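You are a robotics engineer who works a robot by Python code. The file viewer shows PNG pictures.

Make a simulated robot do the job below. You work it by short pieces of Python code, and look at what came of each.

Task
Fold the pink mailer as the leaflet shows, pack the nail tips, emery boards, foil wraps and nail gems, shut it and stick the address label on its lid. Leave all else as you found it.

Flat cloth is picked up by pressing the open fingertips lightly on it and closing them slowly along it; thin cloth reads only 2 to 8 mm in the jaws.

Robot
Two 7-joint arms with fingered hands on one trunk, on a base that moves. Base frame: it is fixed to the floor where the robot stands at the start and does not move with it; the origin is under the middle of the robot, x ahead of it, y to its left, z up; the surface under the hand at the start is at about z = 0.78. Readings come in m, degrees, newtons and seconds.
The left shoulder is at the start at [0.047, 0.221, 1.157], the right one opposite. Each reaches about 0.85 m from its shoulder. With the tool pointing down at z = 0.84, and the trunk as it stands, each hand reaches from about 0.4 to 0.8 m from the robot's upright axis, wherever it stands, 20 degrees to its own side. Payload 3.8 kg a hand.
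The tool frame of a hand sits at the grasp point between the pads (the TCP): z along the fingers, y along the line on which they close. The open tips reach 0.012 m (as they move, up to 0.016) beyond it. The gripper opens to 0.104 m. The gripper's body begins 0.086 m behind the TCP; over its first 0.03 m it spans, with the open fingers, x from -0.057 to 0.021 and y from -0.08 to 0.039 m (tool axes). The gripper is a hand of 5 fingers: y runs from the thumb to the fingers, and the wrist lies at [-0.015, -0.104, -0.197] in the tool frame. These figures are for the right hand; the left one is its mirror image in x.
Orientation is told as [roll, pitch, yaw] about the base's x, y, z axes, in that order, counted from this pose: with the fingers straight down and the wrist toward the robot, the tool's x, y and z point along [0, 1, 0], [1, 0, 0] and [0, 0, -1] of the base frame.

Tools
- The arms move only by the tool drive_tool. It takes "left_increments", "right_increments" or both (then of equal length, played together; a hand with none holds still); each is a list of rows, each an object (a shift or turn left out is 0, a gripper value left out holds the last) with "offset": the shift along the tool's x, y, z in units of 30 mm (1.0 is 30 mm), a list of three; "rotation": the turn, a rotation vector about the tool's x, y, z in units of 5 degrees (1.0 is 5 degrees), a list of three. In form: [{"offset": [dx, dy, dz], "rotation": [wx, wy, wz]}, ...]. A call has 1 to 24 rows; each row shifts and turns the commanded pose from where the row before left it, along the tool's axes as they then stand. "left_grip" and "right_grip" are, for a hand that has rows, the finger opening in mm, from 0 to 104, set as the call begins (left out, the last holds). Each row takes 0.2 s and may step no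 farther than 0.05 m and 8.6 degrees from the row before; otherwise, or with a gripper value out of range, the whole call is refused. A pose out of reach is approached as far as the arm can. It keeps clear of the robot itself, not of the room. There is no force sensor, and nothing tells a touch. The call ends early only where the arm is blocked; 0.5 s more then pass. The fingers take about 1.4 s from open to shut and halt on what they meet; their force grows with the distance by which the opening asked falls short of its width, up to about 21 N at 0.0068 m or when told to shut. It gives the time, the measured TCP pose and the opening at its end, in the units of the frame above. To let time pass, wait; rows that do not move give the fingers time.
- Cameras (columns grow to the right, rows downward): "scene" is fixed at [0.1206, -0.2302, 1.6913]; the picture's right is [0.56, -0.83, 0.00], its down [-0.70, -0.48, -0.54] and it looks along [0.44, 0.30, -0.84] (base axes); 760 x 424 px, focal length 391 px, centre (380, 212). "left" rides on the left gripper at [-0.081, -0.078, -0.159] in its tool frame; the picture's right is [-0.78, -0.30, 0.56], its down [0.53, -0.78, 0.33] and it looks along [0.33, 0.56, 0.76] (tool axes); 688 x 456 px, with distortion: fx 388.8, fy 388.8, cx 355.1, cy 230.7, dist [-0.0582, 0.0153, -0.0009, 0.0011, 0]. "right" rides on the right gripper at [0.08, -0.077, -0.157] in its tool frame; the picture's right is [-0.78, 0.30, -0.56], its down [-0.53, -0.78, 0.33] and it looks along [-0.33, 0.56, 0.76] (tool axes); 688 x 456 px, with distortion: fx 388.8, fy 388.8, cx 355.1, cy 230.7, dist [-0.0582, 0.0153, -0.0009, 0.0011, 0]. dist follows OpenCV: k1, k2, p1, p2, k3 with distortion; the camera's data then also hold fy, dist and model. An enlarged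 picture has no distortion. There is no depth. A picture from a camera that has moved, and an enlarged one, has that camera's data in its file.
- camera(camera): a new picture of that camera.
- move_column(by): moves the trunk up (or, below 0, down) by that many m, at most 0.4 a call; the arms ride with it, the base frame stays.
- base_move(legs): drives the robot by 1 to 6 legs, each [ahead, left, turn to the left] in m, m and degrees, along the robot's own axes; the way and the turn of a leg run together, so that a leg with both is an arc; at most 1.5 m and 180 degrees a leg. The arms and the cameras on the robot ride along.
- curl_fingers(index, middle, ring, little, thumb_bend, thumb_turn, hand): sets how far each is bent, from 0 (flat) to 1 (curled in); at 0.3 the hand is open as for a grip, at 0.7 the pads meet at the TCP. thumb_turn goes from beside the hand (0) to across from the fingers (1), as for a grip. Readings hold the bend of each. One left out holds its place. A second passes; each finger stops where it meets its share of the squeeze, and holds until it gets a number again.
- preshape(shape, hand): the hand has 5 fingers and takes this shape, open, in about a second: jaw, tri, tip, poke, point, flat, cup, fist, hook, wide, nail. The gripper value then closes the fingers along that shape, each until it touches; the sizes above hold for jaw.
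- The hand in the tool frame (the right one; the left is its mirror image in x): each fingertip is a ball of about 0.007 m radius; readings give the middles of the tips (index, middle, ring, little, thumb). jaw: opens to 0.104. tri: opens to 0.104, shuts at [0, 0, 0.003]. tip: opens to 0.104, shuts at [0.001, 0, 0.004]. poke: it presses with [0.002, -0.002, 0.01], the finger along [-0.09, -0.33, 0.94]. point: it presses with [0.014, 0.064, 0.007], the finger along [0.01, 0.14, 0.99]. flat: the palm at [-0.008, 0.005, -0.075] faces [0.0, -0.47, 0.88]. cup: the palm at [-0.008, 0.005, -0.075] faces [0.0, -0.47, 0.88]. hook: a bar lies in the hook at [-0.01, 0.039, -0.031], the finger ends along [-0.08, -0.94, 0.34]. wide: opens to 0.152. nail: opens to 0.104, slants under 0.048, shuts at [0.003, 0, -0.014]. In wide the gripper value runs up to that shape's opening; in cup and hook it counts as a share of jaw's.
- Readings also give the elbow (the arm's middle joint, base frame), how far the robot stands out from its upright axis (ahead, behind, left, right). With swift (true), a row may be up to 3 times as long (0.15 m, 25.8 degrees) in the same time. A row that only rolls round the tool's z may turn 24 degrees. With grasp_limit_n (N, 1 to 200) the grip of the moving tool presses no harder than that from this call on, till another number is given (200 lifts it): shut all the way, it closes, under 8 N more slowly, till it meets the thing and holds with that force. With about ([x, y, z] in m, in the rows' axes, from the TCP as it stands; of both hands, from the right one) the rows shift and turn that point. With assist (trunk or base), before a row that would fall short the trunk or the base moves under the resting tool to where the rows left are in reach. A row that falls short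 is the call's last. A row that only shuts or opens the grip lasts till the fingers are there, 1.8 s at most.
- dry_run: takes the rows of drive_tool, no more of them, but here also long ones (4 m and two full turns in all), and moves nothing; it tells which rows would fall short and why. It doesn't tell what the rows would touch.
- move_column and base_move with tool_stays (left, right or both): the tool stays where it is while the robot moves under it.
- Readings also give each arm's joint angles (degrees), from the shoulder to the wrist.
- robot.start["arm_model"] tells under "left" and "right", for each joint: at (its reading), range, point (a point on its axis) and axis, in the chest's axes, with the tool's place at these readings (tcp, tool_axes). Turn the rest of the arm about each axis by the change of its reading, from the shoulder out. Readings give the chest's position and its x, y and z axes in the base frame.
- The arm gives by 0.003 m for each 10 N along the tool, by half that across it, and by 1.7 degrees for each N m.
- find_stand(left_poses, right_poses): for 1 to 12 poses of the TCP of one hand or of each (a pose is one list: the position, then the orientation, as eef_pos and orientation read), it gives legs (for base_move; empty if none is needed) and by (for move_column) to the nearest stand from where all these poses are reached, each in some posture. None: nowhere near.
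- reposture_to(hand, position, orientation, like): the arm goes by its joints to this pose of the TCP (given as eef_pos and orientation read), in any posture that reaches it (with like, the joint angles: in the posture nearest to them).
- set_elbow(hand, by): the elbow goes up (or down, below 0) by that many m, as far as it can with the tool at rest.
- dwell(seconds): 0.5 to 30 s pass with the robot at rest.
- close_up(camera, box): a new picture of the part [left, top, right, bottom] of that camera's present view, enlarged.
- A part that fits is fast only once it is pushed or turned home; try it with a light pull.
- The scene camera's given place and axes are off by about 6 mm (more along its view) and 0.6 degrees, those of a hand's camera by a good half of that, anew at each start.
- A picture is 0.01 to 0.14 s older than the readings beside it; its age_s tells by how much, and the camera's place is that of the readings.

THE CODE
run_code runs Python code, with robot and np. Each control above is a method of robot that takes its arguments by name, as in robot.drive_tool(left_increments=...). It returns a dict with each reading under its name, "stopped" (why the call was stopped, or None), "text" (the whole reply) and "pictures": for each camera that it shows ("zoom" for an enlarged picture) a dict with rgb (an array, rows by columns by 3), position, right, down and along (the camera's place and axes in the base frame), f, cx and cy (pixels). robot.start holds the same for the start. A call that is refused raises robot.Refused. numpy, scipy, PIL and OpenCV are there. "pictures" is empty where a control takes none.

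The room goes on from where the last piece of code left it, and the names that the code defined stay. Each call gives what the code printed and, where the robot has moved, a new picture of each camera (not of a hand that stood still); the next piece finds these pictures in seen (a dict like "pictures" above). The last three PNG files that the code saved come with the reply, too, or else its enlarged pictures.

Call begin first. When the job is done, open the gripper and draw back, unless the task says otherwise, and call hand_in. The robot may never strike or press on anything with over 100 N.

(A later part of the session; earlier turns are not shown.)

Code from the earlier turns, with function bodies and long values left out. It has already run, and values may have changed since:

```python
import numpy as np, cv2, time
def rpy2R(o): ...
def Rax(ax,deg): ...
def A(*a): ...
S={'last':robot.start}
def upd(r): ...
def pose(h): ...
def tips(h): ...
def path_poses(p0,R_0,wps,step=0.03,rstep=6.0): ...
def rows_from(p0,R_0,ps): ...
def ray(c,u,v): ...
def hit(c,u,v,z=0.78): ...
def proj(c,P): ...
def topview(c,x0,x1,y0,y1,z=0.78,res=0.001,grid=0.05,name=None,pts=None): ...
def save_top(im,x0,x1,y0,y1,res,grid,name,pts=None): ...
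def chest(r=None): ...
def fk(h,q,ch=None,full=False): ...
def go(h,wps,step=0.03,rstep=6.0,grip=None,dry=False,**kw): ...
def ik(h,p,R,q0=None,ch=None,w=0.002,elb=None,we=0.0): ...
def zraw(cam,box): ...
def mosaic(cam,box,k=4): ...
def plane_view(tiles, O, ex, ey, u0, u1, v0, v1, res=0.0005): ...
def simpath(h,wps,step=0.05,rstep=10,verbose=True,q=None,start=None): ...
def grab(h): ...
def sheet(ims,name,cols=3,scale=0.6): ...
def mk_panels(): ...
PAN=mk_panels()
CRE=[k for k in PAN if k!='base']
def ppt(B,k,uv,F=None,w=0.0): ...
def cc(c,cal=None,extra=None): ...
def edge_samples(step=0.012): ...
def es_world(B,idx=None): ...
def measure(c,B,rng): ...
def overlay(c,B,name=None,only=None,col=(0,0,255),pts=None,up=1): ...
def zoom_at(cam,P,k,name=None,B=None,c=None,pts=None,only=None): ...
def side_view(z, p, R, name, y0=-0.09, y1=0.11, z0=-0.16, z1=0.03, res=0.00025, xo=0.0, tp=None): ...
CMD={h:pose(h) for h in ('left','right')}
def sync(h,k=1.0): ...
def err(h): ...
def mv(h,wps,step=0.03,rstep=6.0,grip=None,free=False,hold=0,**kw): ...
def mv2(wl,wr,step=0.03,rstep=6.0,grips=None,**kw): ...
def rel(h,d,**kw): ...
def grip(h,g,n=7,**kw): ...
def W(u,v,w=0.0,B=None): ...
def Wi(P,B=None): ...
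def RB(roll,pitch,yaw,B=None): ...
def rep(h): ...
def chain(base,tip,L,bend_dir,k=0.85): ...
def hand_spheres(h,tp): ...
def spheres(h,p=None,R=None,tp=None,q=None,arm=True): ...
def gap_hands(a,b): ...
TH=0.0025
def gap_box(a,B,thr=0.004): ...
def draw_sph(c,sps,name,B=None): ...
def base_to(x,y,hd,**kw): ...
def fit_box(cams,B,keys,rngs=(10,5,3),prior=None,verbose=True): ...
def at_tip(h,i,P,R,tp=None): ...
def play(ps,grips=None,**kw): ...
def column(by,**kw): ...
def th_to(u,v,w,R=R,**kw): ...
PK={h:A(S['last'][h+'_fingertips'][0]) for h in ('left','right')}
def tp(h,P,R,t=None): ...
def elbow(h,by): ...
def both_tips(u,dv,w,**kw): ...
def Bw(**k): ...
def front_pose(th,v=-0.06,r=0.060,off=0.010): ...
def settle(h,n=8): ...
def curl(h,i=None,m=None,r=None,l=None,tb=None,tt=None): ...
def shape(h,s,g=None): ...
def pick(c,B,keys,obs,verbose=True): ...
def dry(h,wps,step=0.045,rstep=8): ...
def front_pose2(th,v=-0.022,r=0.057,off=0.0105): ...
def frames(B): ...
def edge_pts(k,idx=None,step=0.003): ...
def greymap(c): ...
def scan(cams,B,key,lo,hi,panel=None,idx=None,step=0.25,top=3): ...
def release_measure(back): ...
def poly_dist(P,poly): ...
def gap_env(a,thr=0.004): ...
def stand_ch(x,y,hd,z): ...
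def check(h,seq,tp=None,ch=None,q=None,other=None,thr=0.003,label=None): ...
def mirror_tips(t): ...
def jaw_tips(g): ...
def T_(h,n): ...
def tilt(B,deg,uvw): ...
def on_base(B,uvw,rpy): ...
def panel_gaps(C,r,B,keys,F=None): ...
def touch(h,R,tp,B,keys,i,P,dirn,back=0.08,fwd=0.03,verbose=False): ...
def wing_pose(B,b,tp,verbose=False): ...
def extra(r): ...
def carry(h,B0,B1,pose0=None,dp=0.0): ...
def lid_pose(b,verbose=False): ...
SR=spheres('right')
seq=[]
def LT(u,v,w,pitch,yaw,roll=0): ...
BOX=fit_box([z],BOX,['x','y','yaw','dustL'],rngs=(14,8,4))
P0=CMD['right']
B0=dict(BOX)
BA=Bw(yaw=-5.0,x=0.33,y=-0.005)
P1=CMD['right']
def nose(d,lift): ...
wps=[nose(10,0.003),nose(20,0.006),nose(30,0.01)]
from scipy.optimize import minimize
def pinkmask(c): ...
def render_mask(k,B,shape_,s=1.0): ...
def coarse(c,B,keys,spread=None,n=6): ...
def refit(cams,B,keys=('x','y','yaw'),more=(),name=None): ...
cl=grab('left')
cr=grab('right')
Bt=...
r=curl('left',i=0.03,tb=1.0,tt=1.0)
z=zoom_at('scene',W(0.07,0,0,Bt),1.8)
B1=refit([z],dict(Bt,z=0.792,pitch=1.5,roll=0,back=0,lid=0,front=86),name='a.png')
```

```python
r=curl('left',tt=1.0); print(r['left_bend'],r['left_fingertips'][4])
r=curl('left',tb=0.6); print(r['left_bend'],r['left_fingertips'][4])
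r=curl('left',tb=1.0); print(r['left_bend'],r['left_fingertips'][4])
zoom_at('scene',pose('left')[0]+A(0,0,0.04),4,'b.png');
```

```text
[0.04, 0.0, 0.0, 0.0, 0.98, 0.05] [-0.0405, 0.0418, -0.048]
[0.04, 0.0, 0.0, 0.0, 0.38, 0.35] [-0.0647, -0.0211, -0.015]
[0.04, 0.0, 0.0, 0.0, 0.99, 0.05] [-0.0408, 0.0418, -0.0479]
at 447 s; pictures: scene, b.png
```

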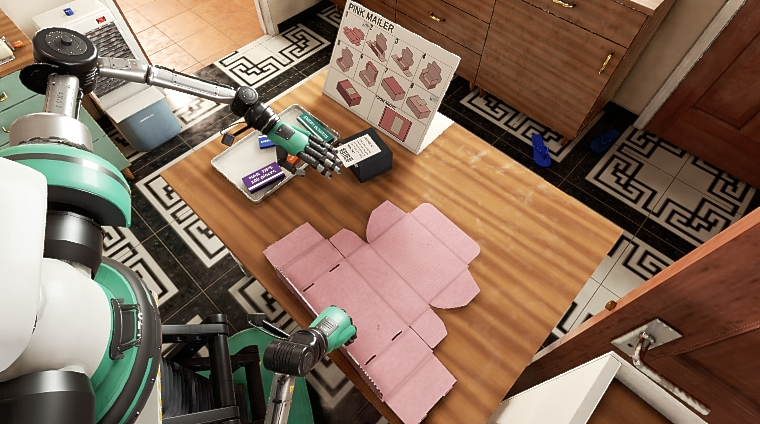

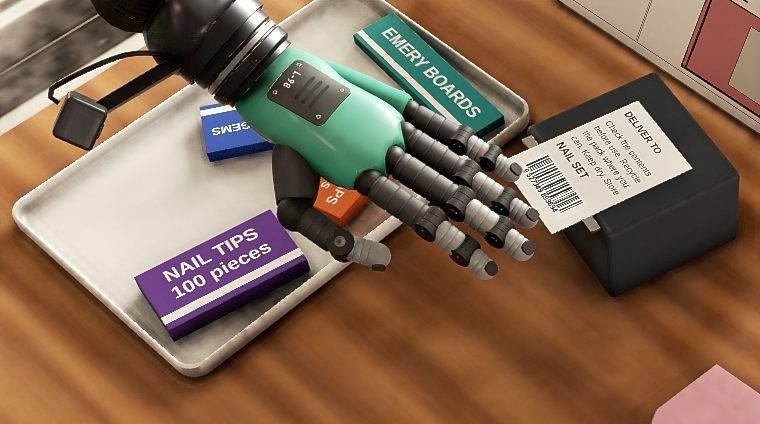

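```python
r=shape('left','point'); print(r['left_bend'],r['left_fingertips'])
r=curl('left',0.03,0.0,0.0,0.0); print(r['left_bend'],r['left_fingertips'])
zoom_at('scene',pose('left')[0]+A(0,0,0.04),4,'b.png');
z=zoom_at('scene',W(0.07,0,0,B1),1.8)
B1=refit([z],B1,name='a.png'); scan([z,grab('right')],B1,'front',70,110)
```

```text
[0.29, 1.0, 1.0, 1.0, 1.0, 0.87] [[-0.0138, 0.0624, -0.0001], [0.01, -0.0073, -0.0572], [0.0245, -0.0089, -0.063], [0.0373, -0.0088, -0.067], [-0.0184, 0.031, -0.0273]]
[0.0, 0.05, 0.07, 0.0, 1.0, 0.61] [[-0.0104, 0.0953, -0.0232], [0.0107, 0.099, -0.0134], [0.0323, 0.0909, -0.0188], [0.054, 0.0762, -0.0369], [-0.0183, 0.0303, -0.0268]]
{'x': 0.3276, 'y': -0.0171, 'yaw': -13.192} n 84 med 0.49
front [(np.float64(91.0), np.float32(0.42)), (np.float64(100.2), np.float32(0.03)), (np.float64(79.5), np.float32(0.02))]
at 455 s; pictures: scene, b.png, a.png
```

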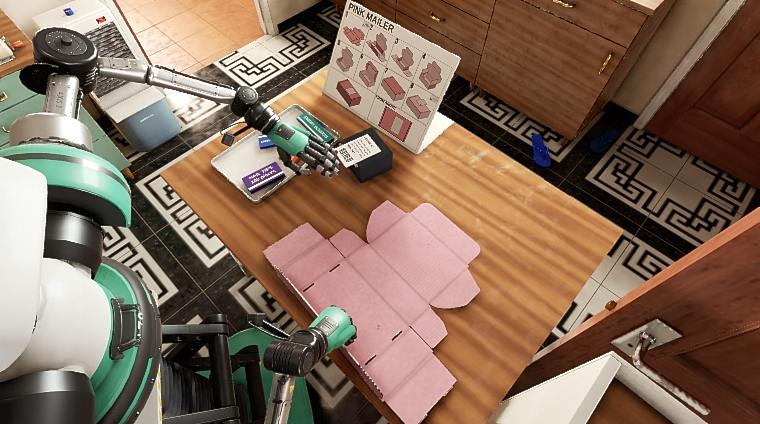

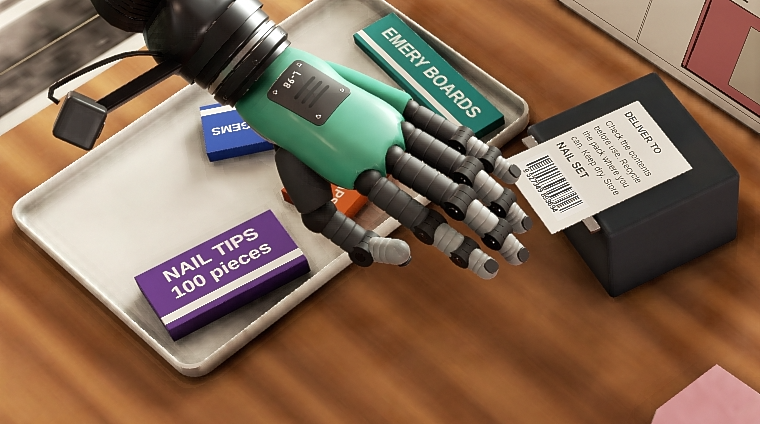

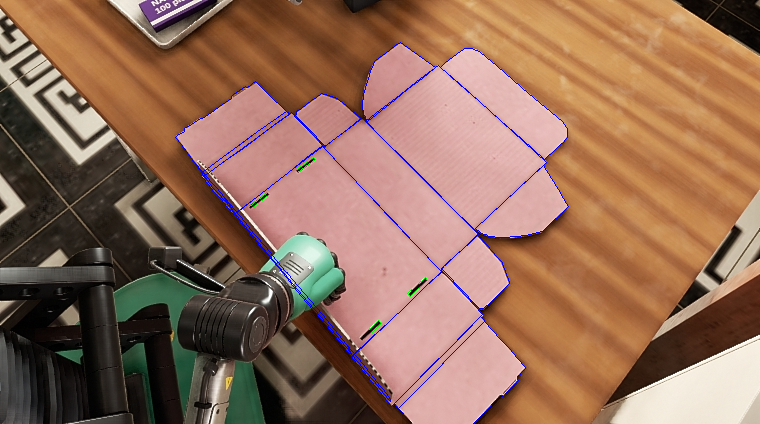

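```python
tl=A(settle('left')['left_fingertips']); print(tl)
BOX=dict(B1,z=0.7835,pitch=0,front=88); P1=CMD['right']
wps=[carry('right',B1,tilt(BOX,d,(0.362,0,-TH)),P1,-(d-1.5)*0.5) for d in (6,12,18,24)]
dry('right',wps); mv('right',wps,step=0.012); rep('right')
z=zoom_at('scene',W(0.1,0,0.05),1.8); cl=grab('left'); cr=grab('right')
Bt=refit([z,cl,cr],tilt(BOX,24,(0.362,0,-TH)),('x','y','yaw'),('z','pitch','roll','back','lid'),'a.png'); overlay(cl,Bt,'b.png')
print(Wi(ppt(Bt,'lid',[(0.15,0.109),(0.2,0.109),(0.25,0.109),(0.29,0.109)])), Wi(ppt(Bt,'tuck',[(0.362,0.08),(0.362,-0.08)])))
```

```text
[[-0.0104  0.0953 -0.0232]
 [ 0.0114  0.1059 -0.0185]
 [ 0.0334  0.0972 -0.0247]
 [ 0.054   0.0762 -0.0369]
 [-0.0181  0.03   -0.0269]]
right 7 every row is in reach
right err mm [-0.6 -0.4 -0.2] deg [-0.1 -0.1  0.1] bend [0.7, 0.71, 0.72, 0.72, 0.7, 1.0] J [53.6, 18.4, -44.6, 112.4, 47.1, -103.7, 26.2] elb [-0.0059, -0.1762, 1.0287]
{'x': 0.3651, 'y': -0.0271, 'yaw': -13.1764, 'z': 0.9196, 'pitch': 23.6437, 'roll': -0.013, 'back': -0.302, 'lid': 1.8596} n 162 med 0.35
[[0.1763 0.1081 0.0755]
 [0.2227 0.1081 0.0567]
 [0.2692 0.1081 0.0378]
 [0.3063 0.1081 0.0228]] [[ 0.3732  0.0791 -0.0044]
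 [ 0.3733 -0.0813 -0.0043]]
at 460 s; pictures: scene, right, a.png, b.png
```

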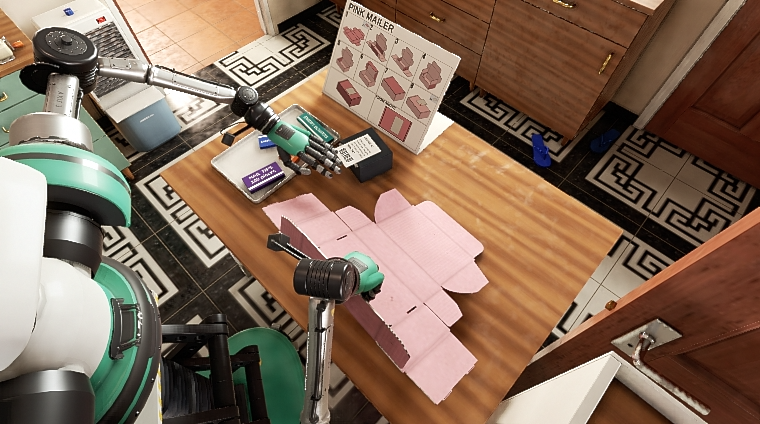

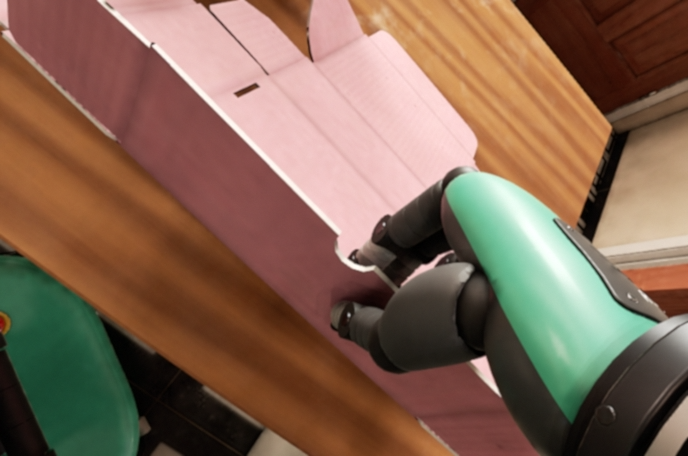

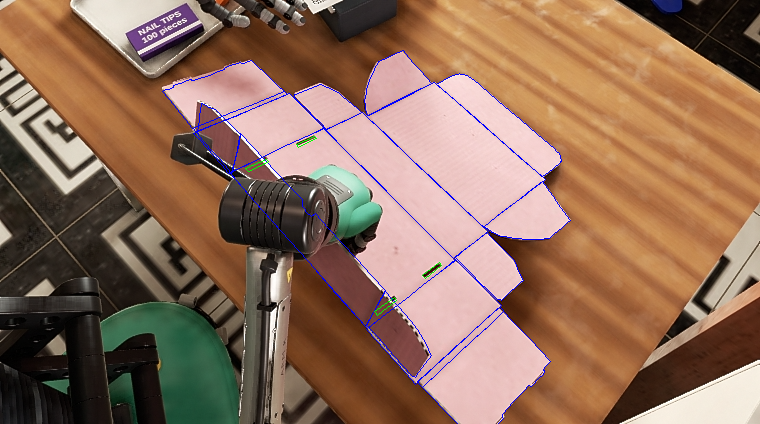

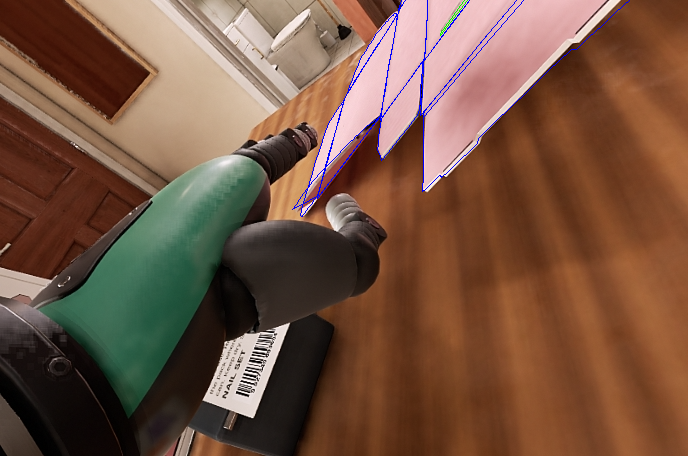

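```python
for u,yaw,pit,w in ((0.228,-66,-15,0.018),(0.228,-72,-15,0.018),(0.228,-72,-20,0.024),(0.235,-76,-18,0.022),(0.228,-80,-15,0.018)):
    print(u,yaw,pit,w)
    check('left',[('hi',LT(u-0.03,0.20,w+0.06,pit,yaw),Bt),('out',LT(u-0.03,0.19,w,pit,yaw),Bt),('in',LT(u,0.075,w,pit,yaw),Bt)],tl,thr=0.015)
```

```text
0.228 -66 -15 0.018
hi [ 31.  83. -59.  97. 144. -24. -81.]  elb [0.33 0.58 1.15]  [] ['bearL:index3(in) 15']
out [ 28.  74. -58.  88. 145. -23. -89.]  elb [0.33 0.56 1.11]  ['table:thumb2 -6'] []
in [ 52.  60. -79.  83. 124. -16. -62.]  elb [0.37 0.49 1.09]  ['table:thumb2 -6'] ['lid:middle1(out) 2', 'bearL:palm(out) 1', 'dustL:middle1(out) 2', 'innerL:cam(out) -12']
0.228 -72 -15 0.018
hi [ 34.  80. -58.  90. 144. -33. -85.]  elb [0.33 0.57 1.14]  [] []
out [ 31.  71. -58.  82. 144. -32. -92.]  elb [0.34 0.55 1.1 ]  ['table:thumb2 -6'] []
in [ 48.  57. -71.  76. 128. -27. -73.]  elb [0.37 0.48 1.07]  ['table:thumb2 -6'] ['lid:middle1(out) 1', 'bearL:palm(out) 6', 'dustL:ring2(out) 1', 'innerL:cam(out) -19']
0.228 -72 -20 0.024
hi [ 30.  79. -56.  88. 155. -34. -97.]  elb [0.33 0.57 1.14]  [] []
out [  28.   70.  -56.   79.  155.  -34. -103.]  elb [0.33 0.55 1.09]  ['table:thumb2 -8'] []
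in [ 45.  56. -69.  74. 141. -27. -87.]  elb [0.36 0.48 1.07]  ['table:thumb2 -8'] ['lid:ring2(out) -1', 'bearL:palm(out) 9', 'dustL:ring2(out) -1', 'innerL:cam(out) -5']
0.235 -76 -18 0.022
hi [ 35.  76. -58.  82. 148. -41. -93.]  elb [0.34 0.56 1.13]  [] []
out [ 33.  67. -58.  73. 148. -41. -99.]  elb [0.34 0.53 1.09]  ['table:thumb2 -7'] []
in [ 47.  53. -67.  67. 136. -35. -86.]  elb [0.37 0.46 1.06]  ['table:thumb2 -7'] ['lid:ring2(out) -4', 'dustL:ring2(out) -4', 'innerL:cam(out) -15']
0.228 -80 -15 0.018
hi [ 39.  75. -59.  81. 141. -45. -90.]  elb [0.34 0.55 1.13]  [] []
out [ 36.  66. -59.  72. 142. -45. -96.]  elb [0.35 0.53 1.09]  ['table:thumb2 -6'] []
in [ 49.  52. -67.  65. 130. -40. -83.]  elb [0.37 0.46 1.06]  ['table:thumb2 -6'] ['lid:ring2(out) -1', 'dustL:ring2(out) -2', 'innerL:cam(in) -15']
at 460 s; pictures: none, as the robot has not moved
```

```python
def LT(u,v,w,pitch,yaw,roll=0): return at_tip('left',1,W(u,v,w),Rax('z',BOX['yaw']+yaw)@Rax('x',roll)@rpy2R([0,pitch,0]),tl[1])
for u,yaw,pit,w,ro in ((0.228,-72,-15,0.022,-20),(0.228,-72,-18,0.024,-28),(0.225,-78,-18,0.024,-25),(0.22,-78,-20,0.028,-30)):
    print(u,yaw,pit,w,ro)
    check('left',[('hi',LT(u-0.02,0.21,w+0.06,pit,yaw,ro),Bt),('out',LT(u-0.02,0.19,w,pit,yaw,ro),Bt),('in',LT(u,0.08,w,pit,yaw,ro),Bt),('in12',LT(u,0.08,w,pit,yaw,ro),tilt(BOX,17,(0.362,0,-TH)))],tl,thr=0.015)
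```

```text
0.228 -72 -15 0.022 -20
hi [ 41.  73. -61.  75. 145. -55. -74.]  elb [0.35 0.54 1.12]  [] []
out [ 40.  64. -62.  66. 145. -53. -79.]  elb [0.35 0.51 1.08]  [] []
in [ 49.  52. -67.  63. 136. -47. -68.]  elb [0.37 0.45 1.06]  [] ['lid:index2(out) -5', 'dustL:index1(out) -7', 'innerL:cam(in) 9']
in12 [ 49.  52. -67.  63. 136. -47. -68.]  elb [0.37 0.45 1.06]  [] ['lid:middle2(in) -8', 'bearL:thumb1(out) 15', 'dustL:index1(out) -9']
0.228 -72 -18 0.024 -28
hi [ 41.  70. -61.  69. 151. -60. -73.]  elb [0.35 0.54 1.11]  [] []
out [ 40.  61. -62.  59. 150. -60. -78.]  elb [0.35 0.5  1.07]  [] []
in [ 48.  49. -67.  57. 143. -53. -69.]  elb [0.37 0.44 1.06]  [] ['lid:index2(out) -6', 'dustL:index1(out) -8', 'innerL:cam(in) 13']
in12 [ 48.  49. -67.  57. 143. -53. -69.]  elb [0.37 0.44 1.06]  [] ['lid:middle2(in) -8', 'bearL:thumb1(out) 14', 'dustL:index1(in) -9']
0.225 -78 -18 0.024 -25
hi [ 45.  67. -63.  63. 147. -67. -77.]  elb [0.36 0.52 1.1 ]  [] []
out [ 44.  57. -64.  52. 146. -67. -82.]  elb [0.36 0.48 1.07]  [] []
in [ 51.  45. -67.  49. 141. -60. -75.]  elb [0.37 0.42 1.05]  ['DISP:wrist 11'] ['lid:index2(out) -5', 'dustL:index1(out) -7']
in12 [ 51.  45. -67.  49. 141. -60. -75.]  elb [0.37 0.42 1.05]  ['DISP:wrist 11'] ['lid:middle2(in) -8', 'dustL:index1(out) -9']
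0.22 -78 -20 0.028 -30
hi [ 44.  66. -62.  62. 150. -69. -75.]  elb [0.36 0.52 1.1 ]  [] []
out [ 43.  56. -64.  50. 149. -70. -81.]  elb [0.36 0.48 1.07]  ['TRAY:wrist 15'] []
in [ 51.  45. -67.  47. 144. -63. -74.]  elb [0.37 0.42 1.05]  ['DISP:wrist 9'] ['lid:index2(out) -7', 'dustL:index1(out) -7']
in12 [ 51.  45. -67.  47. 144. -63. -74.]  elb [0.37 0.42 1.05]  ['DISP:wrist 9'] ['lid:middle2(in) -8', 'dustL:index1(out) -9']
at 460 s; pictures: none, as the robot has not moved
```

```python
mv('right',carry('right',B1,tilt(BOX,26,(0.362,0,-TH)),P1,-13),step=0.008)
Bt=dict(Bt); Bt=tilt(dict(BOX,x=BOX['x']+0.008,y=BOX['y']-0.003),25.8,(0.362,0,-TH))
u,yaw,pit,w,ro=0.228,-74,-17,0.016,-22
wps=[LT(u-0.02,0.22,w+0.12,pit,yaw,ro),LT(u-0.02,0.21,w+0.05,pit,yaw,ro),LT(u-0.02,0.18,w,pit,yaw,ro),LT(u,0.08,w,pit,yaw,ro)]
print(Wi(tips('left')))
check('left',[(i,w_,Bt) for i,w_ in enumerate(wps)],tl,thr=0.02)
p,R_=CMD['left']
check('left',[(i,w_,Bt) for i,w_ in enumerate(path_poses(p,R_,wps[:1],0.03,10))],tl,thr=0.02)
```

```text
[[0.1507 0.2464 0.1634]
 [0.1751 0.2429 0.162 ]
 [0.1925 0.2599 0.1654]
 [0.2039 0.289  0.171 ]
 [0.1227 0.3022 0.1472]]
0 [ 42.  77. -57.  77. 147. -61. -70.]  elb [0.34 0.56 1.14]  [] []
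1 [ 39.  68. -58.  68. 146. -59. -77.]  elb [0.35 0.53 1.1 ]  [] []
2 [ 39.  59. -60.  60. 144. -58. -80.]  elb [0.35 0.5  1.07]  [] []
3 [ 48.  48. -64.  56. 138. -52. -72.]  elb [0.37 0.44 1.05]  [] ['lid:index1(out) 11', 'dustL:index1(out) 11', 'innerL:cam(in) -9']
0 [ 28.  92. -50.  95. 154. -42. -83.]  elb [0.32 0.59 1.2 ]  [] []
1 [ 32.  84. -50.  87. 148. -52. -75.]  elb [0.33 0.58 1.16]  [] []
2 [ 37.  76. -51.  77. 144. -61. -69.]  elb [0.34 0.56 1.13]  [] []
at 461 s; pictures: scene, right
```

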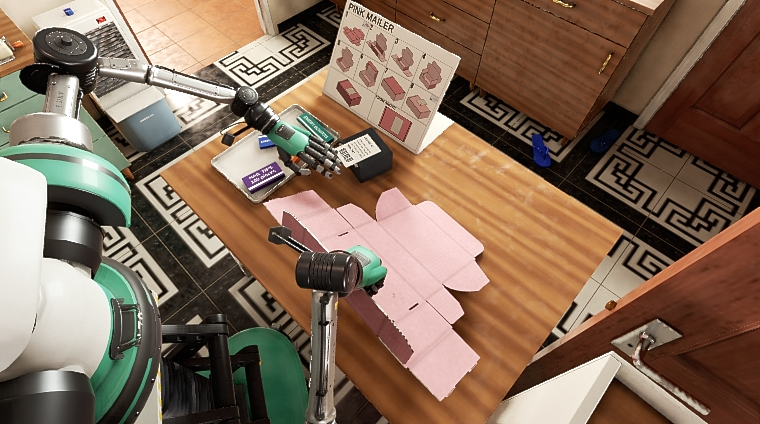

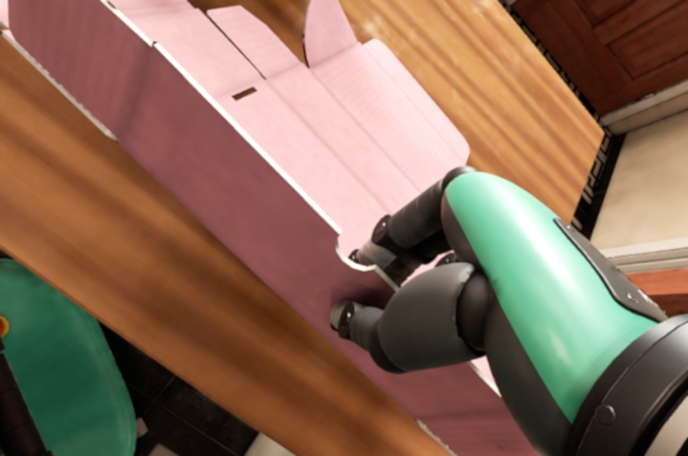

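```python
u,yaw,pit,w,ro=0.234,-75,-17,0.019,-27
wps=[LT(u-0.02,0.22,w+0.12,pit,yaw,ro),LT(u-0.025,0.21,w+0.05,pit,yaw,ro),LT(u-0.025,0.18,w,pit,yaw,ro),LT(u,0.082,w,pit,yaw,ro)]
check('left',[(i,w_,Bt) for i,w_ in enumerate(wps)],tl,thr=0.02)
mv('left',wps[:2],free=True); mv('left',wps[2],step=0.015,free=True); mv('left',wps[3],step=0.012); rep('left')
zoom_at('scene',W(0.2,0.15,0.05),3,'a.png')
mv('right',[carry('right',B1,tilt(BOX,d,(0.362,0,-TH)),P1,-(d-1.5)*0.5) for d in (20,14,8)],step=0.012); rep('right')
z=zoom_at('scene',W(0.1,0,0.05),1.8,'b.png')
```

```text
0 [ 46.  73. -59.  71. 146. -67. -67.]  elb [0.35 0.54 1.13]  [] []
1 [ 43.  66. -60.  62. 146. -66. -74.]  elb [0.36 0.52 1.1 ]  [] []
2 [ 42.  57. -61.  54. 145. -64. -78.]  elb [0.36 0.48 1.06]  ['table:little3 3'] []
3 [ 51.  44. -65.  48. 139. -60. -72.]  elb [0.37 0.42 1.05]  ['table:little3 3', 'DISP:wrist 8'] ['lid:index2(out) 7', 'dustL:index1(out) 6', 'innerL:cam(in) 11']
left err mm [ 0.1  1.  -0.4] deg [ 0.1  0.2 -0. ] bend [0.0, 0.0, 0.0, 0.0, 1.0, 0.6] J [46.8, 42.7, -55.3, 47.0, 131.2, -62.2, -69.5] elb [0.3652, 0.4162, 1.0414]
right err mm [-0.6  0.1  0.3] deg [-0.4 -0.  -0.1] bend [0.7, 0.71, 0.72, 0.72, 0.7, 1.0] J [36.6, 33.7, -53.4, 125.3, 32.9, -82.4, 29.5] elb [-0.1135, -0.1836, 0.9946]
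at 470 s; pictures: scene, right, left, a.png, b.png
```

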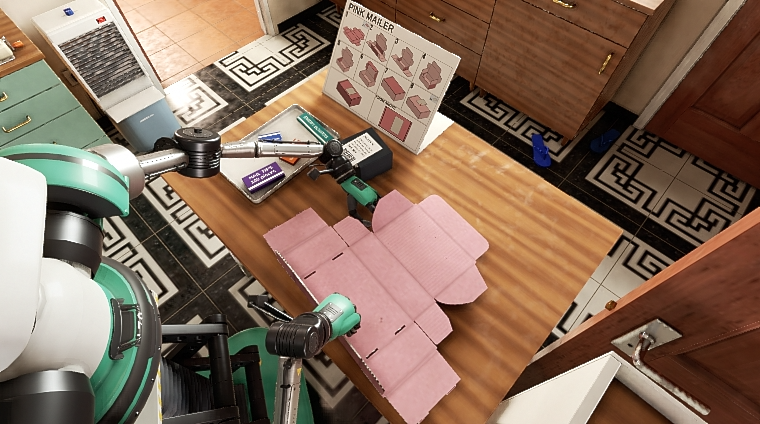

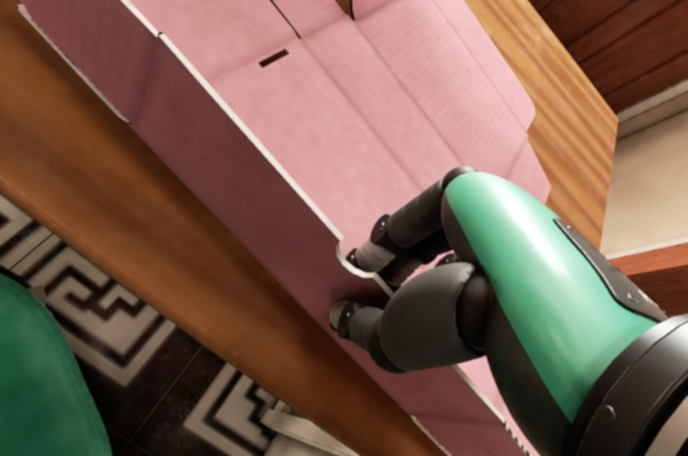

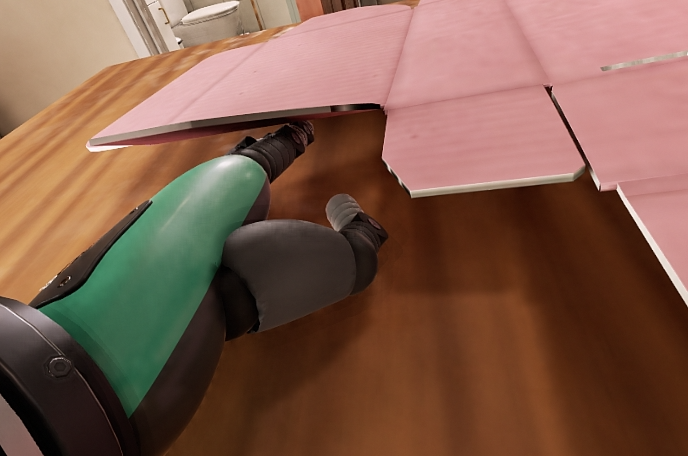

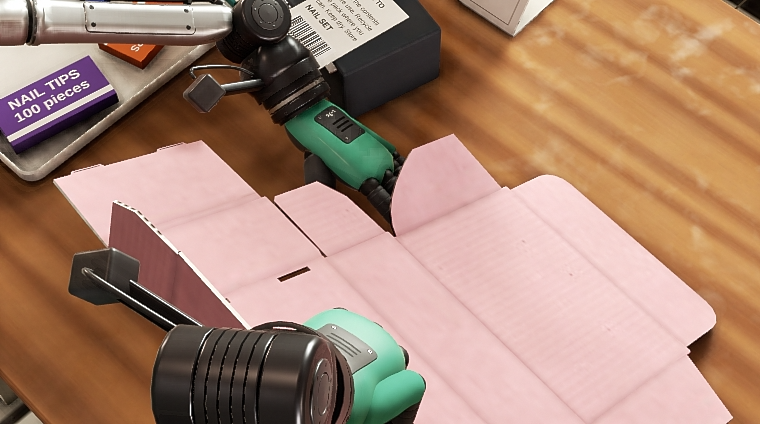

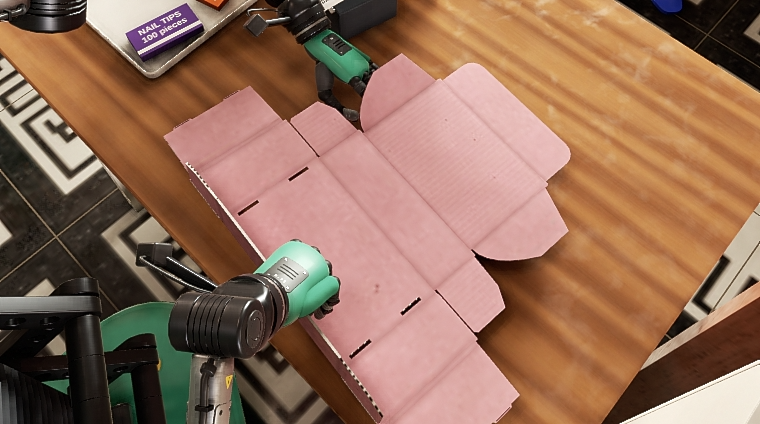

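```python
mv('left',LT(0.228,0.062,0.036,-26,-72,-15),step=0.006,rstep=3); rep('left')
mv('right',[carry('right',B1,tilt(BOX,d,(0.362,0,-TH)),P1,-6) for d in (4,0.3)],step=0.006); rep('right')
grip('right',40,6); rel('right',(0,0,0.07),step=0.02)
RH=(W(0.015,0.04,0.007),RB(0,0.5,75))
mv('right',(RH[0]+A(0,0,0.11),RH[1]),grip=70,free=True)
z=zoom_at('scene',W(0.1,0,0.03),1.8); cl=grab('left')
Bt=refit([z,cl],dict(tilt(BOX,-9,(-0.076,0,-TH)),roll=3),('x','y','yaw'),('z','pitch','roll','back','lid'),'a.png'); overlay(cl,Bt,'b.png'); print(Wi(tips('left'),dict(Bt,z=0.7835)))
```

```text
left err mm [-0.   2.6 -0.5] deg [0.3 0.2 0.3] bend [0.0, 0.0, 0.0, 0.0, 1.0, 0.6] J [35.4, 48.4, -50.3, 65.8, 136.4, -41.3, -78.8] elb [0.342, 0.4619, 1.0292]
right err mm [-1.2 -0.6  0.7] deg [-0.  -0.  -0.1] bend [0.7, 0.71, 0.72, 0.72, 0.7, 1.0] J [24.6, 40.4, -56.7, 126.7, 16.1, -63.2, 31.8] elb [-0.1697, -0.1735, 0.9811]
{'x': 0.2929, 'y': -0.058, 'yaw': -20.1193, 'z': 0.7902, 'pitch': -5.5168, 'roll': 1.5007, 'back': 1.6548, 'lid': -2.3588} n 108 med 0.31
[[0.2025 0.1433 0.031 ]
 [0.236  0.1424 0.036 ]
 [0.2523 0.1608 0.0307]
 [0.2606 0.192  0.0263]
 [0.175  0.1906 0.0176]]
at 481 s; pictures: scene, right, left, a.png, b.png
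```

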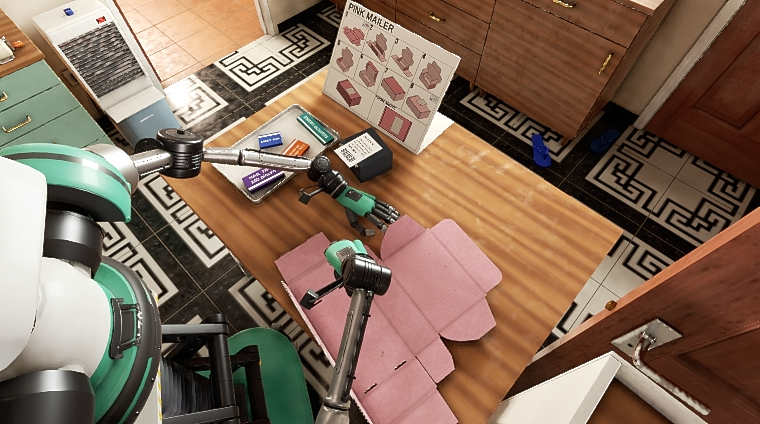

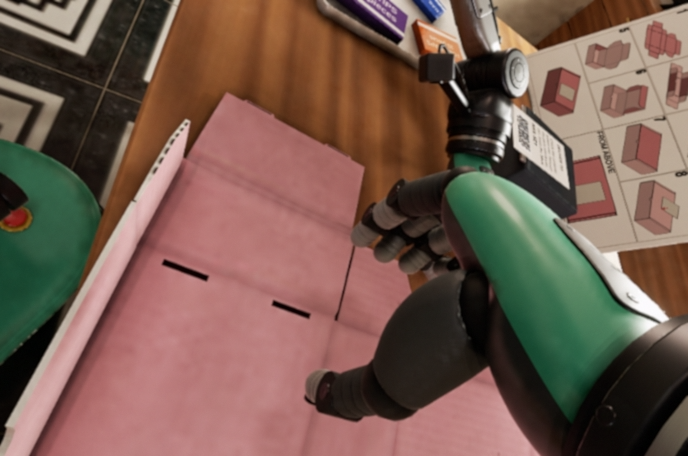

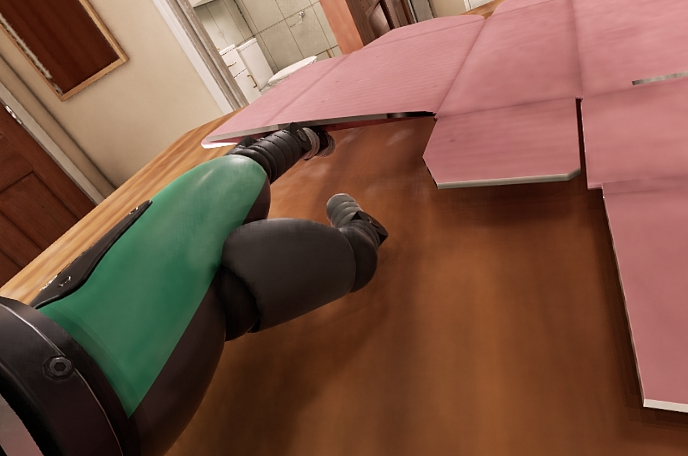

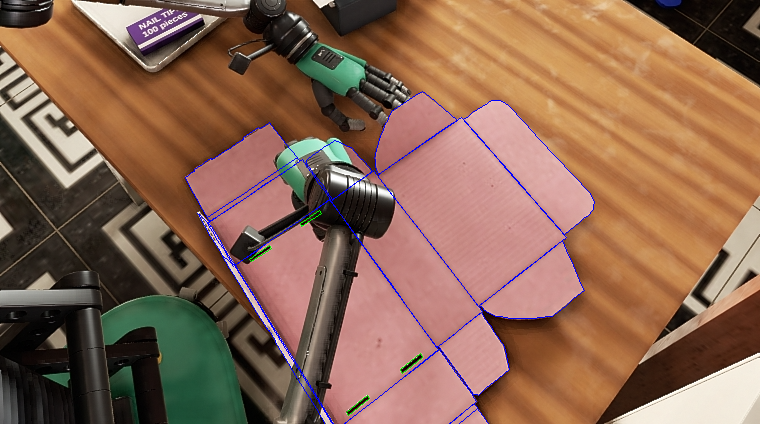

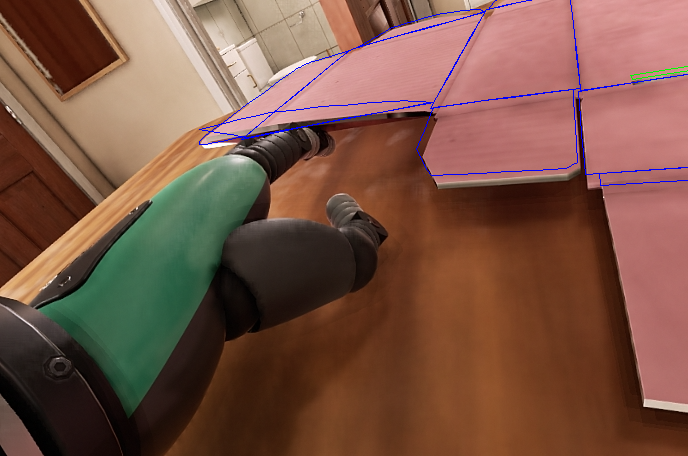

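```python
mv('left',[(CMD['left'][0]+A(0.0,0.0,-0.008),None),(CMD['left'][0]+Rax('z',-20)@A(-0.03,0.06,-0.006),None),(CMD['left'][0]+Rax('z',-20)@A(-0.06,0.09,0.09),None)],step=0.012)
shape('left','poke'); PK['left']=A(S['last']['left_fingertips'][0])
z=zoom_at('scene',W(0.07,0,0,Bt),1.8)
BOX=refit([z],dict(Bt,z=0.7835,pitch=0,roll=0,back=0,lid=0),more=('dustL',),name='a.png'); scan([z,grab('right')],BOX,'front',70,110)
```

```text
{'x': 0.287, 'y': -0.0563, 'yaw': -18.5897, 'dustL': 29.4418} n 86 med 0.24
front [(np.float64(88.5), np.float32(0.87)), (np.float64(73.5), np.float32(0.03)), (np.float64(77.2), np.float32(0.0))]
at 488 s; pictures: scene, left, a.png
```

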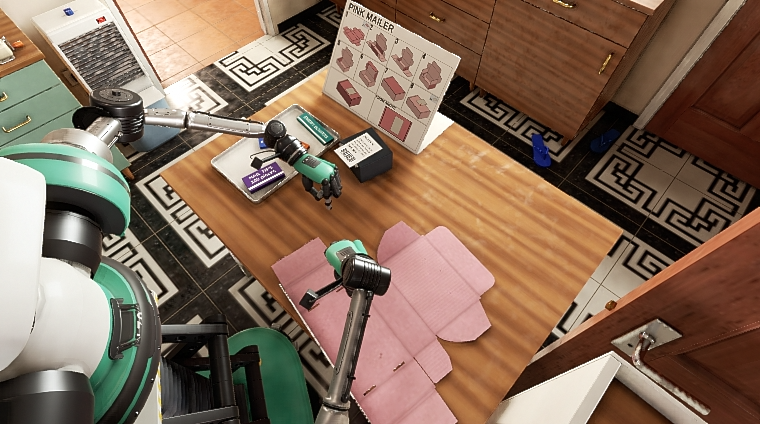

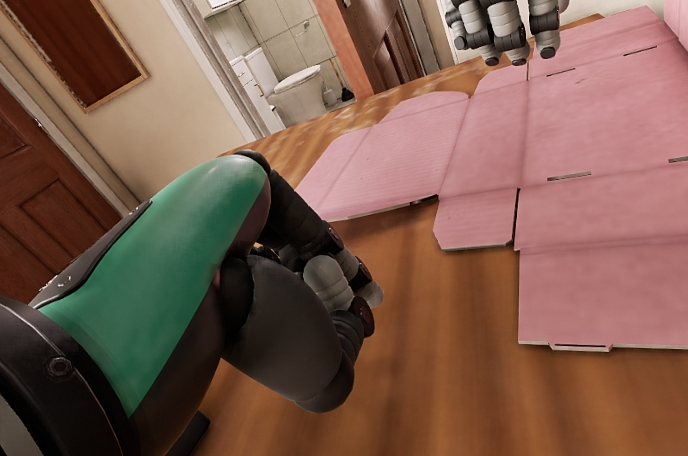

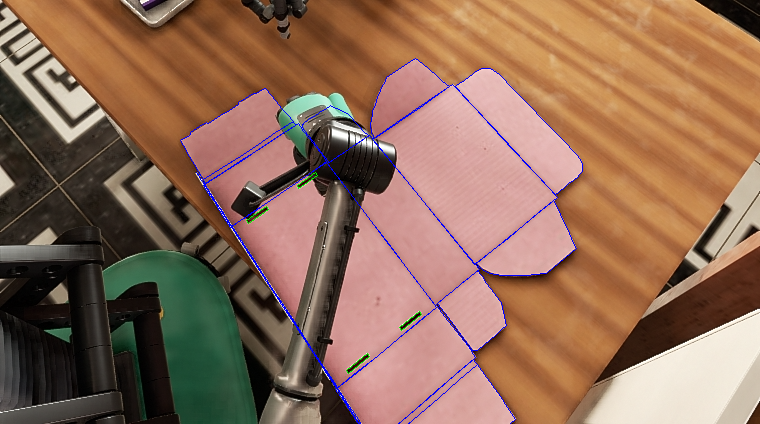

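```python
BOX['front']=88.5
pin=on_base(BOX,(-0.0765,-0.025,0.042),(0,-3,5))
RL=RB(0,-10,-25)
lt=tp('left',W(0.082,0.23,0.0048),RL)
BA=Bw(x=0.325,y=0.005,yaw=-5)
check('right',[('pin',pin,BOX),('end',carry('right',BOX,BA,pin),BA)],T_('right',4))
check('left',[('lt',lt,BOX),('end',carry('left',BOX,BA,lt),BA)],other=spheres('right',*pin))
mv('right',[(CMD['right'][0]+A(-0.05,-0.06,0.0),None),(pin[0]+A(0,0,0.08),pin[1])],grip=45,free=True)
mv('left',(lt[0]+A(0.005,0,0.04),lt[1]),free=True); mv('left',(lt[0]+A(0.005,0,0.008),lt[1]),free=True); mv('left',(lt[0]+A(0.005,0,0),lt[1]),step=0.004); mv('left',lt,step=0.004)
mv('right',pin,step=0.015,free=True); grip('right',0,9); 
def interpB(B0,B1,t): return {k:B0[k]+(B1.get(k,B0[k])-B0[k])*t for k in B0}
ts=np.linspace(0,1,21)[1:]
play({'left':[carry('left',BOX,interpB(BOX,BA,t),lt) for t in ts],'right':[carry('right',BOX,interpB(BOX,BA,t),pin) for t in ts]})
rep('left'); rep('right')
z=zoom_at('scene',W(0.07,0,0,BA),1.8); B1=refit([z],BA,name='a.png')
```

```text
pin [  2.  33. -36. 132.   8. -71.  27.]  elb [-0.22 -0.1   0.95]  [] ['front:thumb3(out) -1']
end [ 11.  28. -43. 126.  15. -70.  16.]  elb [-0.18 -0.11  0.94]  [] ['front:thumb3(out) -1']
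lt [ 100.   63. -146.  122.  163.   46.  -61.] UNREACH 0.006 4.9 elb [0.39 0.48 1.19] (0.154, 'cam', 'cam') ['table:index3 0'] []
end [  96.   81. -146.  131.  163.   54.  -67.] UNREACH 0.003 2.5 elb [0.34 0.56 1.18] (0.183, 'cam', 'cam') ['table:index3 0'] []
left err mm [ 0.  -0.4 -0.7] deg [ 0.1  0.1 -0.2] bend [0.71, 0.93, 0.95, 0.96, 1.0, 1.0] J [-32.5, 36.9, 2.7, 131.8, 2.6, -49.4, 39.4] elb [0.1352, 0.5845, 0.9985]
right err mm [-1.4 -0.9 -0.5] deg [-0.1 -0.  -0. ] bend [0.7, 0.71, 0.72, 0.72, 0.68, 1.0] J [28.0, 39.9, -59.7, 126.4, 18.7, -65.4, 33.7] elb [-0.1605, -0.1796, 0.9836]
{'x': 0.3244, 'y': 0.0013, 'yaw': -8.7441} n 97 med 0.27
at 507 s; pictures: scene, right, left, a.png
```

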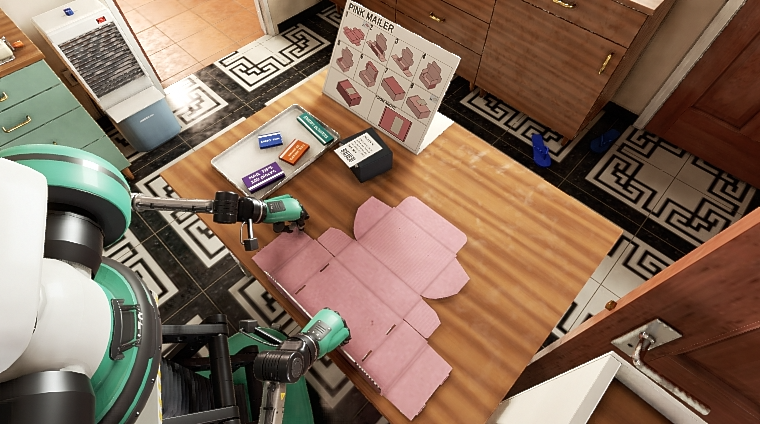

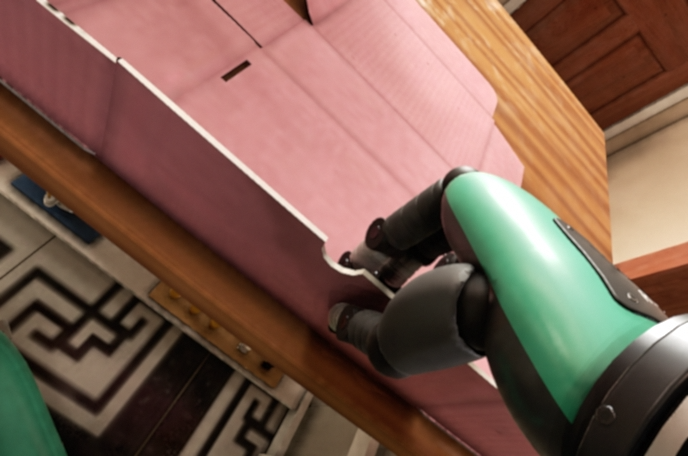

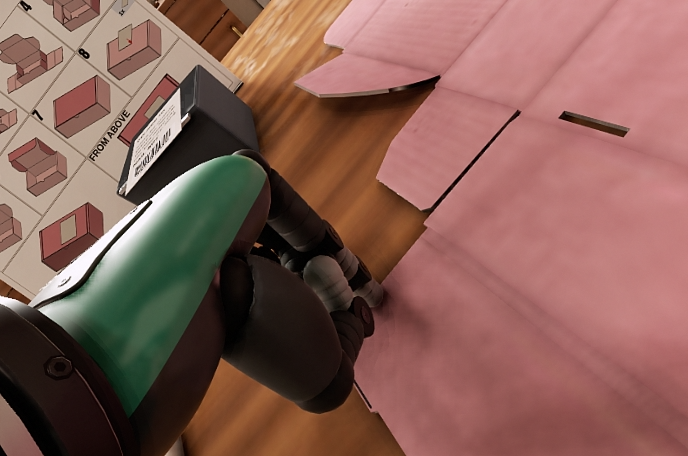

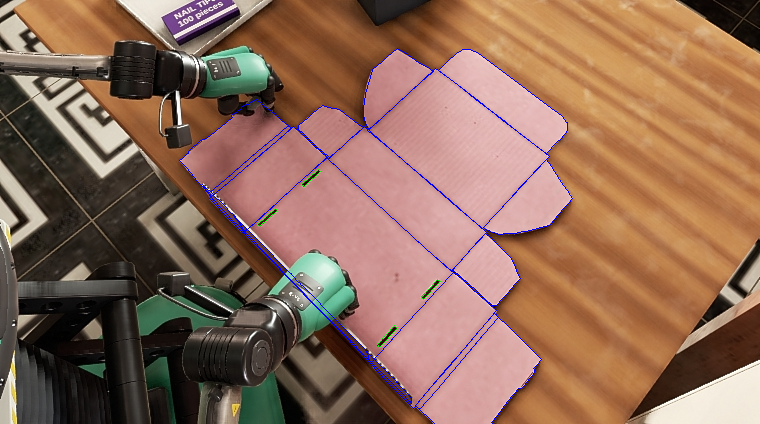

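```python
grip('right',40,6); rel('left',(0.006,0,0.002),step=0.004); mv2((CMD['left'][0]+A(0,0,0.10),None),(CMD['right'][0]+A(0,0,0.075),None),step=0.02)
shape('left','tri',45); print(S['last']['left_fingertips']); TRI45=A(S['last']['left_fingertips'])
z=zoom_at('scene',W(0.07,0,0,B1),1.8); BOX=refit([z],B1,more=('dustL',))
RH=(W(0.01,0.035,0.007),RB(0,0.5,75))
mv('right',(RH[0]+A(0,0,0.11),RH[1]),grip=80,free=True); mv('right',(RH[0]+A(0,0,0.02),RH[1]),free=True); mv('right',RH,step=0.006); rep('right')
SR=spheres('right')
def wing_pinch(B,al,follow,uw=0.235,r=0.042,pit=None):
    B2=dict(B,dustL=al); P=ppt(B2,'dustL',[(uw,0.109+r)],w=-TH/2)[0]
    R=Rax(Rax('z',B['yaw'])[:,1],-follow)@RB(0,-(90-al) if pit is None else pit,-90,B)
    return (P,R),B2
TRI4=TRI45.copy(); TRI4[:2,1]=0.009; TRI4[4,1]=-0.009
seq=[]
for b,l,f in ((0,0,0),(10,5,10),(30,12,35),(50,15,50),(75,15,62),(90,15,70)):
    tg,B2=wing_pinch(Bw(back=b,lid=l),72,f); seq.append((b,tg,B2)); print(b,gap_box(SR,B2,0.01))
check('left',seq,TRI4,other=SR,thr=0.006); dry('left',[(seq[0][1][0]+A(0,0,0.08),seq[0][1][1])]+[s[1] for s in seq])
```

```text
NOTE ['left hand out of reach, approached as far as the arm can: row 5 (row 5: joint 4 at its end (1 is at the shoulder); short by 0.006 m and 0.0 degrees)']
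errs {'left': array([ 1.3131, -0.4722, -5.3121]), 'right': array([-0.6122, -0.1625, -0.1   ])}
Traceback (most recent call last):
  File "code87", line 2, in <module>
    grip('right',40,6); rel('left',(0.006,0,0.002),step=0.004); mv2((CMD['left'][0]+A(0,0,0.10),None),(CMD['right'][0]+A(0,0,0.075),None),step=0.02)
                                                                ~~~^^^^^^^^^^^^^^^^^^^^^^^^^^^^^^^^^^^^^^^^^^^^^^^^^^^^^^^^^^^^^^^^^^^^^^^^^^^^^^^^^
  File "code27", line 39, in mv2
    return play(ps,grips,**kw)
  File "code32", line 20, in play
    raise RuntimeError('stopped: '+str(r['stopped'])+str(ex))
RuntimeError: stopped: None['left hand out of reach, approached as far as the arm can: row 5 (row 5: joint 4 at its end (1 is at the shoulder); short by 0.006 m and 0.0 degrees)']
at 512 s; pictures: scene, right, left
```

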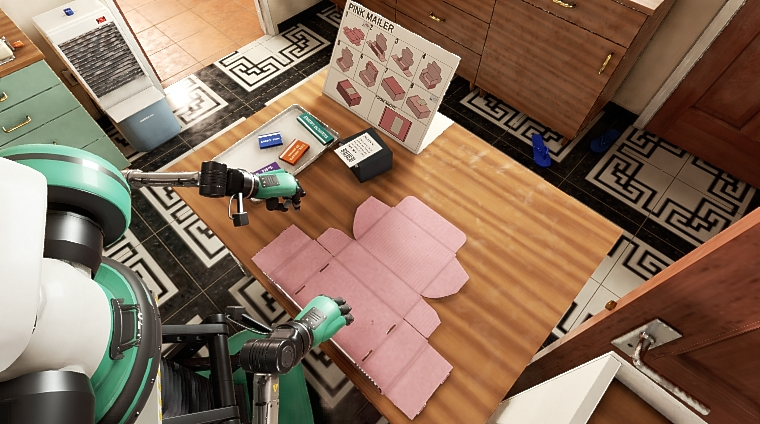

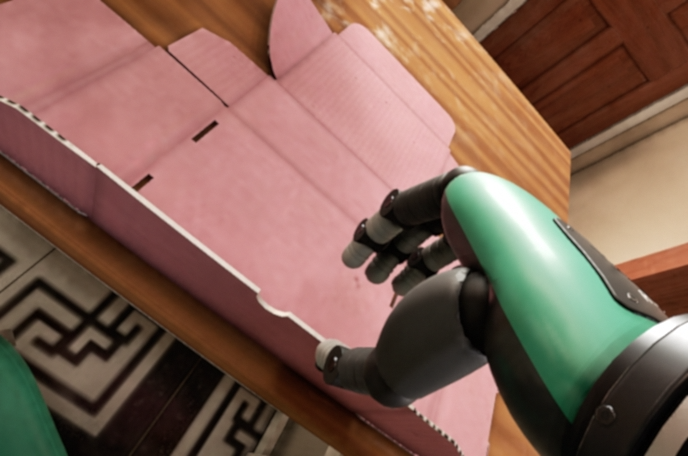

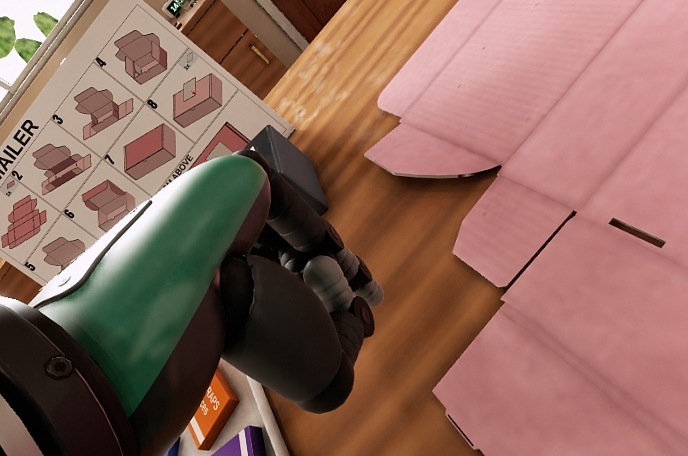

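```python
mv('left',(W(0.17,0.19,0.12),RB(0,-20,-70)),free=True)
shape('left','tri',45); print(S['last']['left_fingertips']); TRI45=A(S['last']['left_fingertips'])
z=zoom_at('scene',W(0.07,0,0,B1),1.8); BOX=refit([z],B1,more=('dustL',))
RH=(W(0.01,0.035,0.007),RB(0,0.5,75))
mv('right',(RH[0]+A(0,0,0.11),RH[1]),grip=80,free=True); mv('right',(RH[0]+A(0,0,0.02),RH[1]),free=True); mv('right',RH,step=0.006); rep('right')
SR=spheres('right')
def wing_pinch(B,al,follow,uw=0.235,r=0.042,pit=None):
    B2=dict(B,dustL=al); P=ppt(B2,'dustL',[(uw,0.109+r)],w=-TH/2)[0]
    R=Rax(Rax('z',B['yaw'])[:,1],-follow)@RB(0,-(90-al) if pit is None else pit,-90,B)
    return (P,R),B2
TRI4=TRI45.copy(); TRI4[:2,1]=0.009; TRI4[4,1]=-0.009
seq=[]
for b,l,f in ((0,0,0),(10,5,10),(30,12,35),(50,15,50),(75,15,62),(90,15,70)):
    tg,B2=wing_pinch(Bw(back=b,lid=l),72,f); seq.append((b,tg,B2)); print(b,gap_box(SR,B2,0.01))
check('left',seq,TRI4,other=SR,thr=0.006); dry('left',[(seq[0][1][0]+A(0,0,0.08),seq[0][1][1])]+[s[1] for s in seq])
```

```text
[[-0.0092, 0.0292, 0.004], [0.0093, 0.0285, 0.0039], [0.025, -0.0063, -0.0542], [0.0373, -0.008, -0.0607], [0.0004, -0.0305, 0.0028]]
{'x': 0.3244, 'y': 0.0012, 'yaw': -8.2335, 'dustL': 30.9207} n 96 med 0.2
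right err mm [0.2 0.1 4.4] deg [ 0.4 -0.1 -0.1] bend [0.39, 0.4, 0.39, 0.41, 0.4, 0.99] J [50.6, 15.6, -66.0, 81.0, 75.9, -66.9, -53.9] elb [-0.0043, -0.151, 1.0077]
0 ['base:index3(in) -0']
10 ['base:index3(in) -0']
30 ['base:index3(in) -0']
50 ['base:index3(in) -0']
75 ['base:index3(in) -0', 'back:little3(in) 10']
90 ['base:index3(in) -0', 'back:little3(in) 3', 'lid:drum(in) -3', 'tuck:drum(in) -2', 'dustR:drum(in) 5']
0 [ 36.  40. -24.  65.  98. -64. -75.]  elb [0.34 0.43 1.02] (0.152, 'index2', 'little2') [] ['dustL:thumb3(out) 0']
10 [ 27.  46. -21.  83.  95. -56. -71.]  elb [0.33 0.47 1.02] (0.14, 'index2', 'little1') [] ['dustL:thumb3(out) 0']
30 [  4.  53.  -8. 113.  75. -38. -67.]  elb [0.28 0.54 1.02] (0.104, 'index1', 'little1') [] ['dustL:thumb3(out) 0']
50 [-14.  46.   2. 130.  55. -34. -66.]  elb [0.22 0.56 1.  ] (0.079, 'index2', 'little1') [] ['dustL:ring2(in) -0']
75 [-31.  35.   2. 143.  37. -26. -74.]  elb [0.13 0.58 0.99] (0.057, 'index2', 'palm') [] ['dustL:ring2(out) -1']
90 [-41.  30.  -3. 143.  29. -14. -84.] UNREACH 0.002 0.5 elb [0.08 0.59 1.  ] (0.044, 'index2', 'palm') [] ['dustL:middle3(in) -1']
left 15 left hand would fall short: row 15 (row 15: joint 4 at its end (1 is at the shoulder); short by 0.022 m and 4.0 degrees; the last pose is in reach with the trunk moved by 0.05 m; with assist the robot looks for a place from which the rows are in reach)
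at 523 s; pictures: scene, right, left, 568_zoom.png
```

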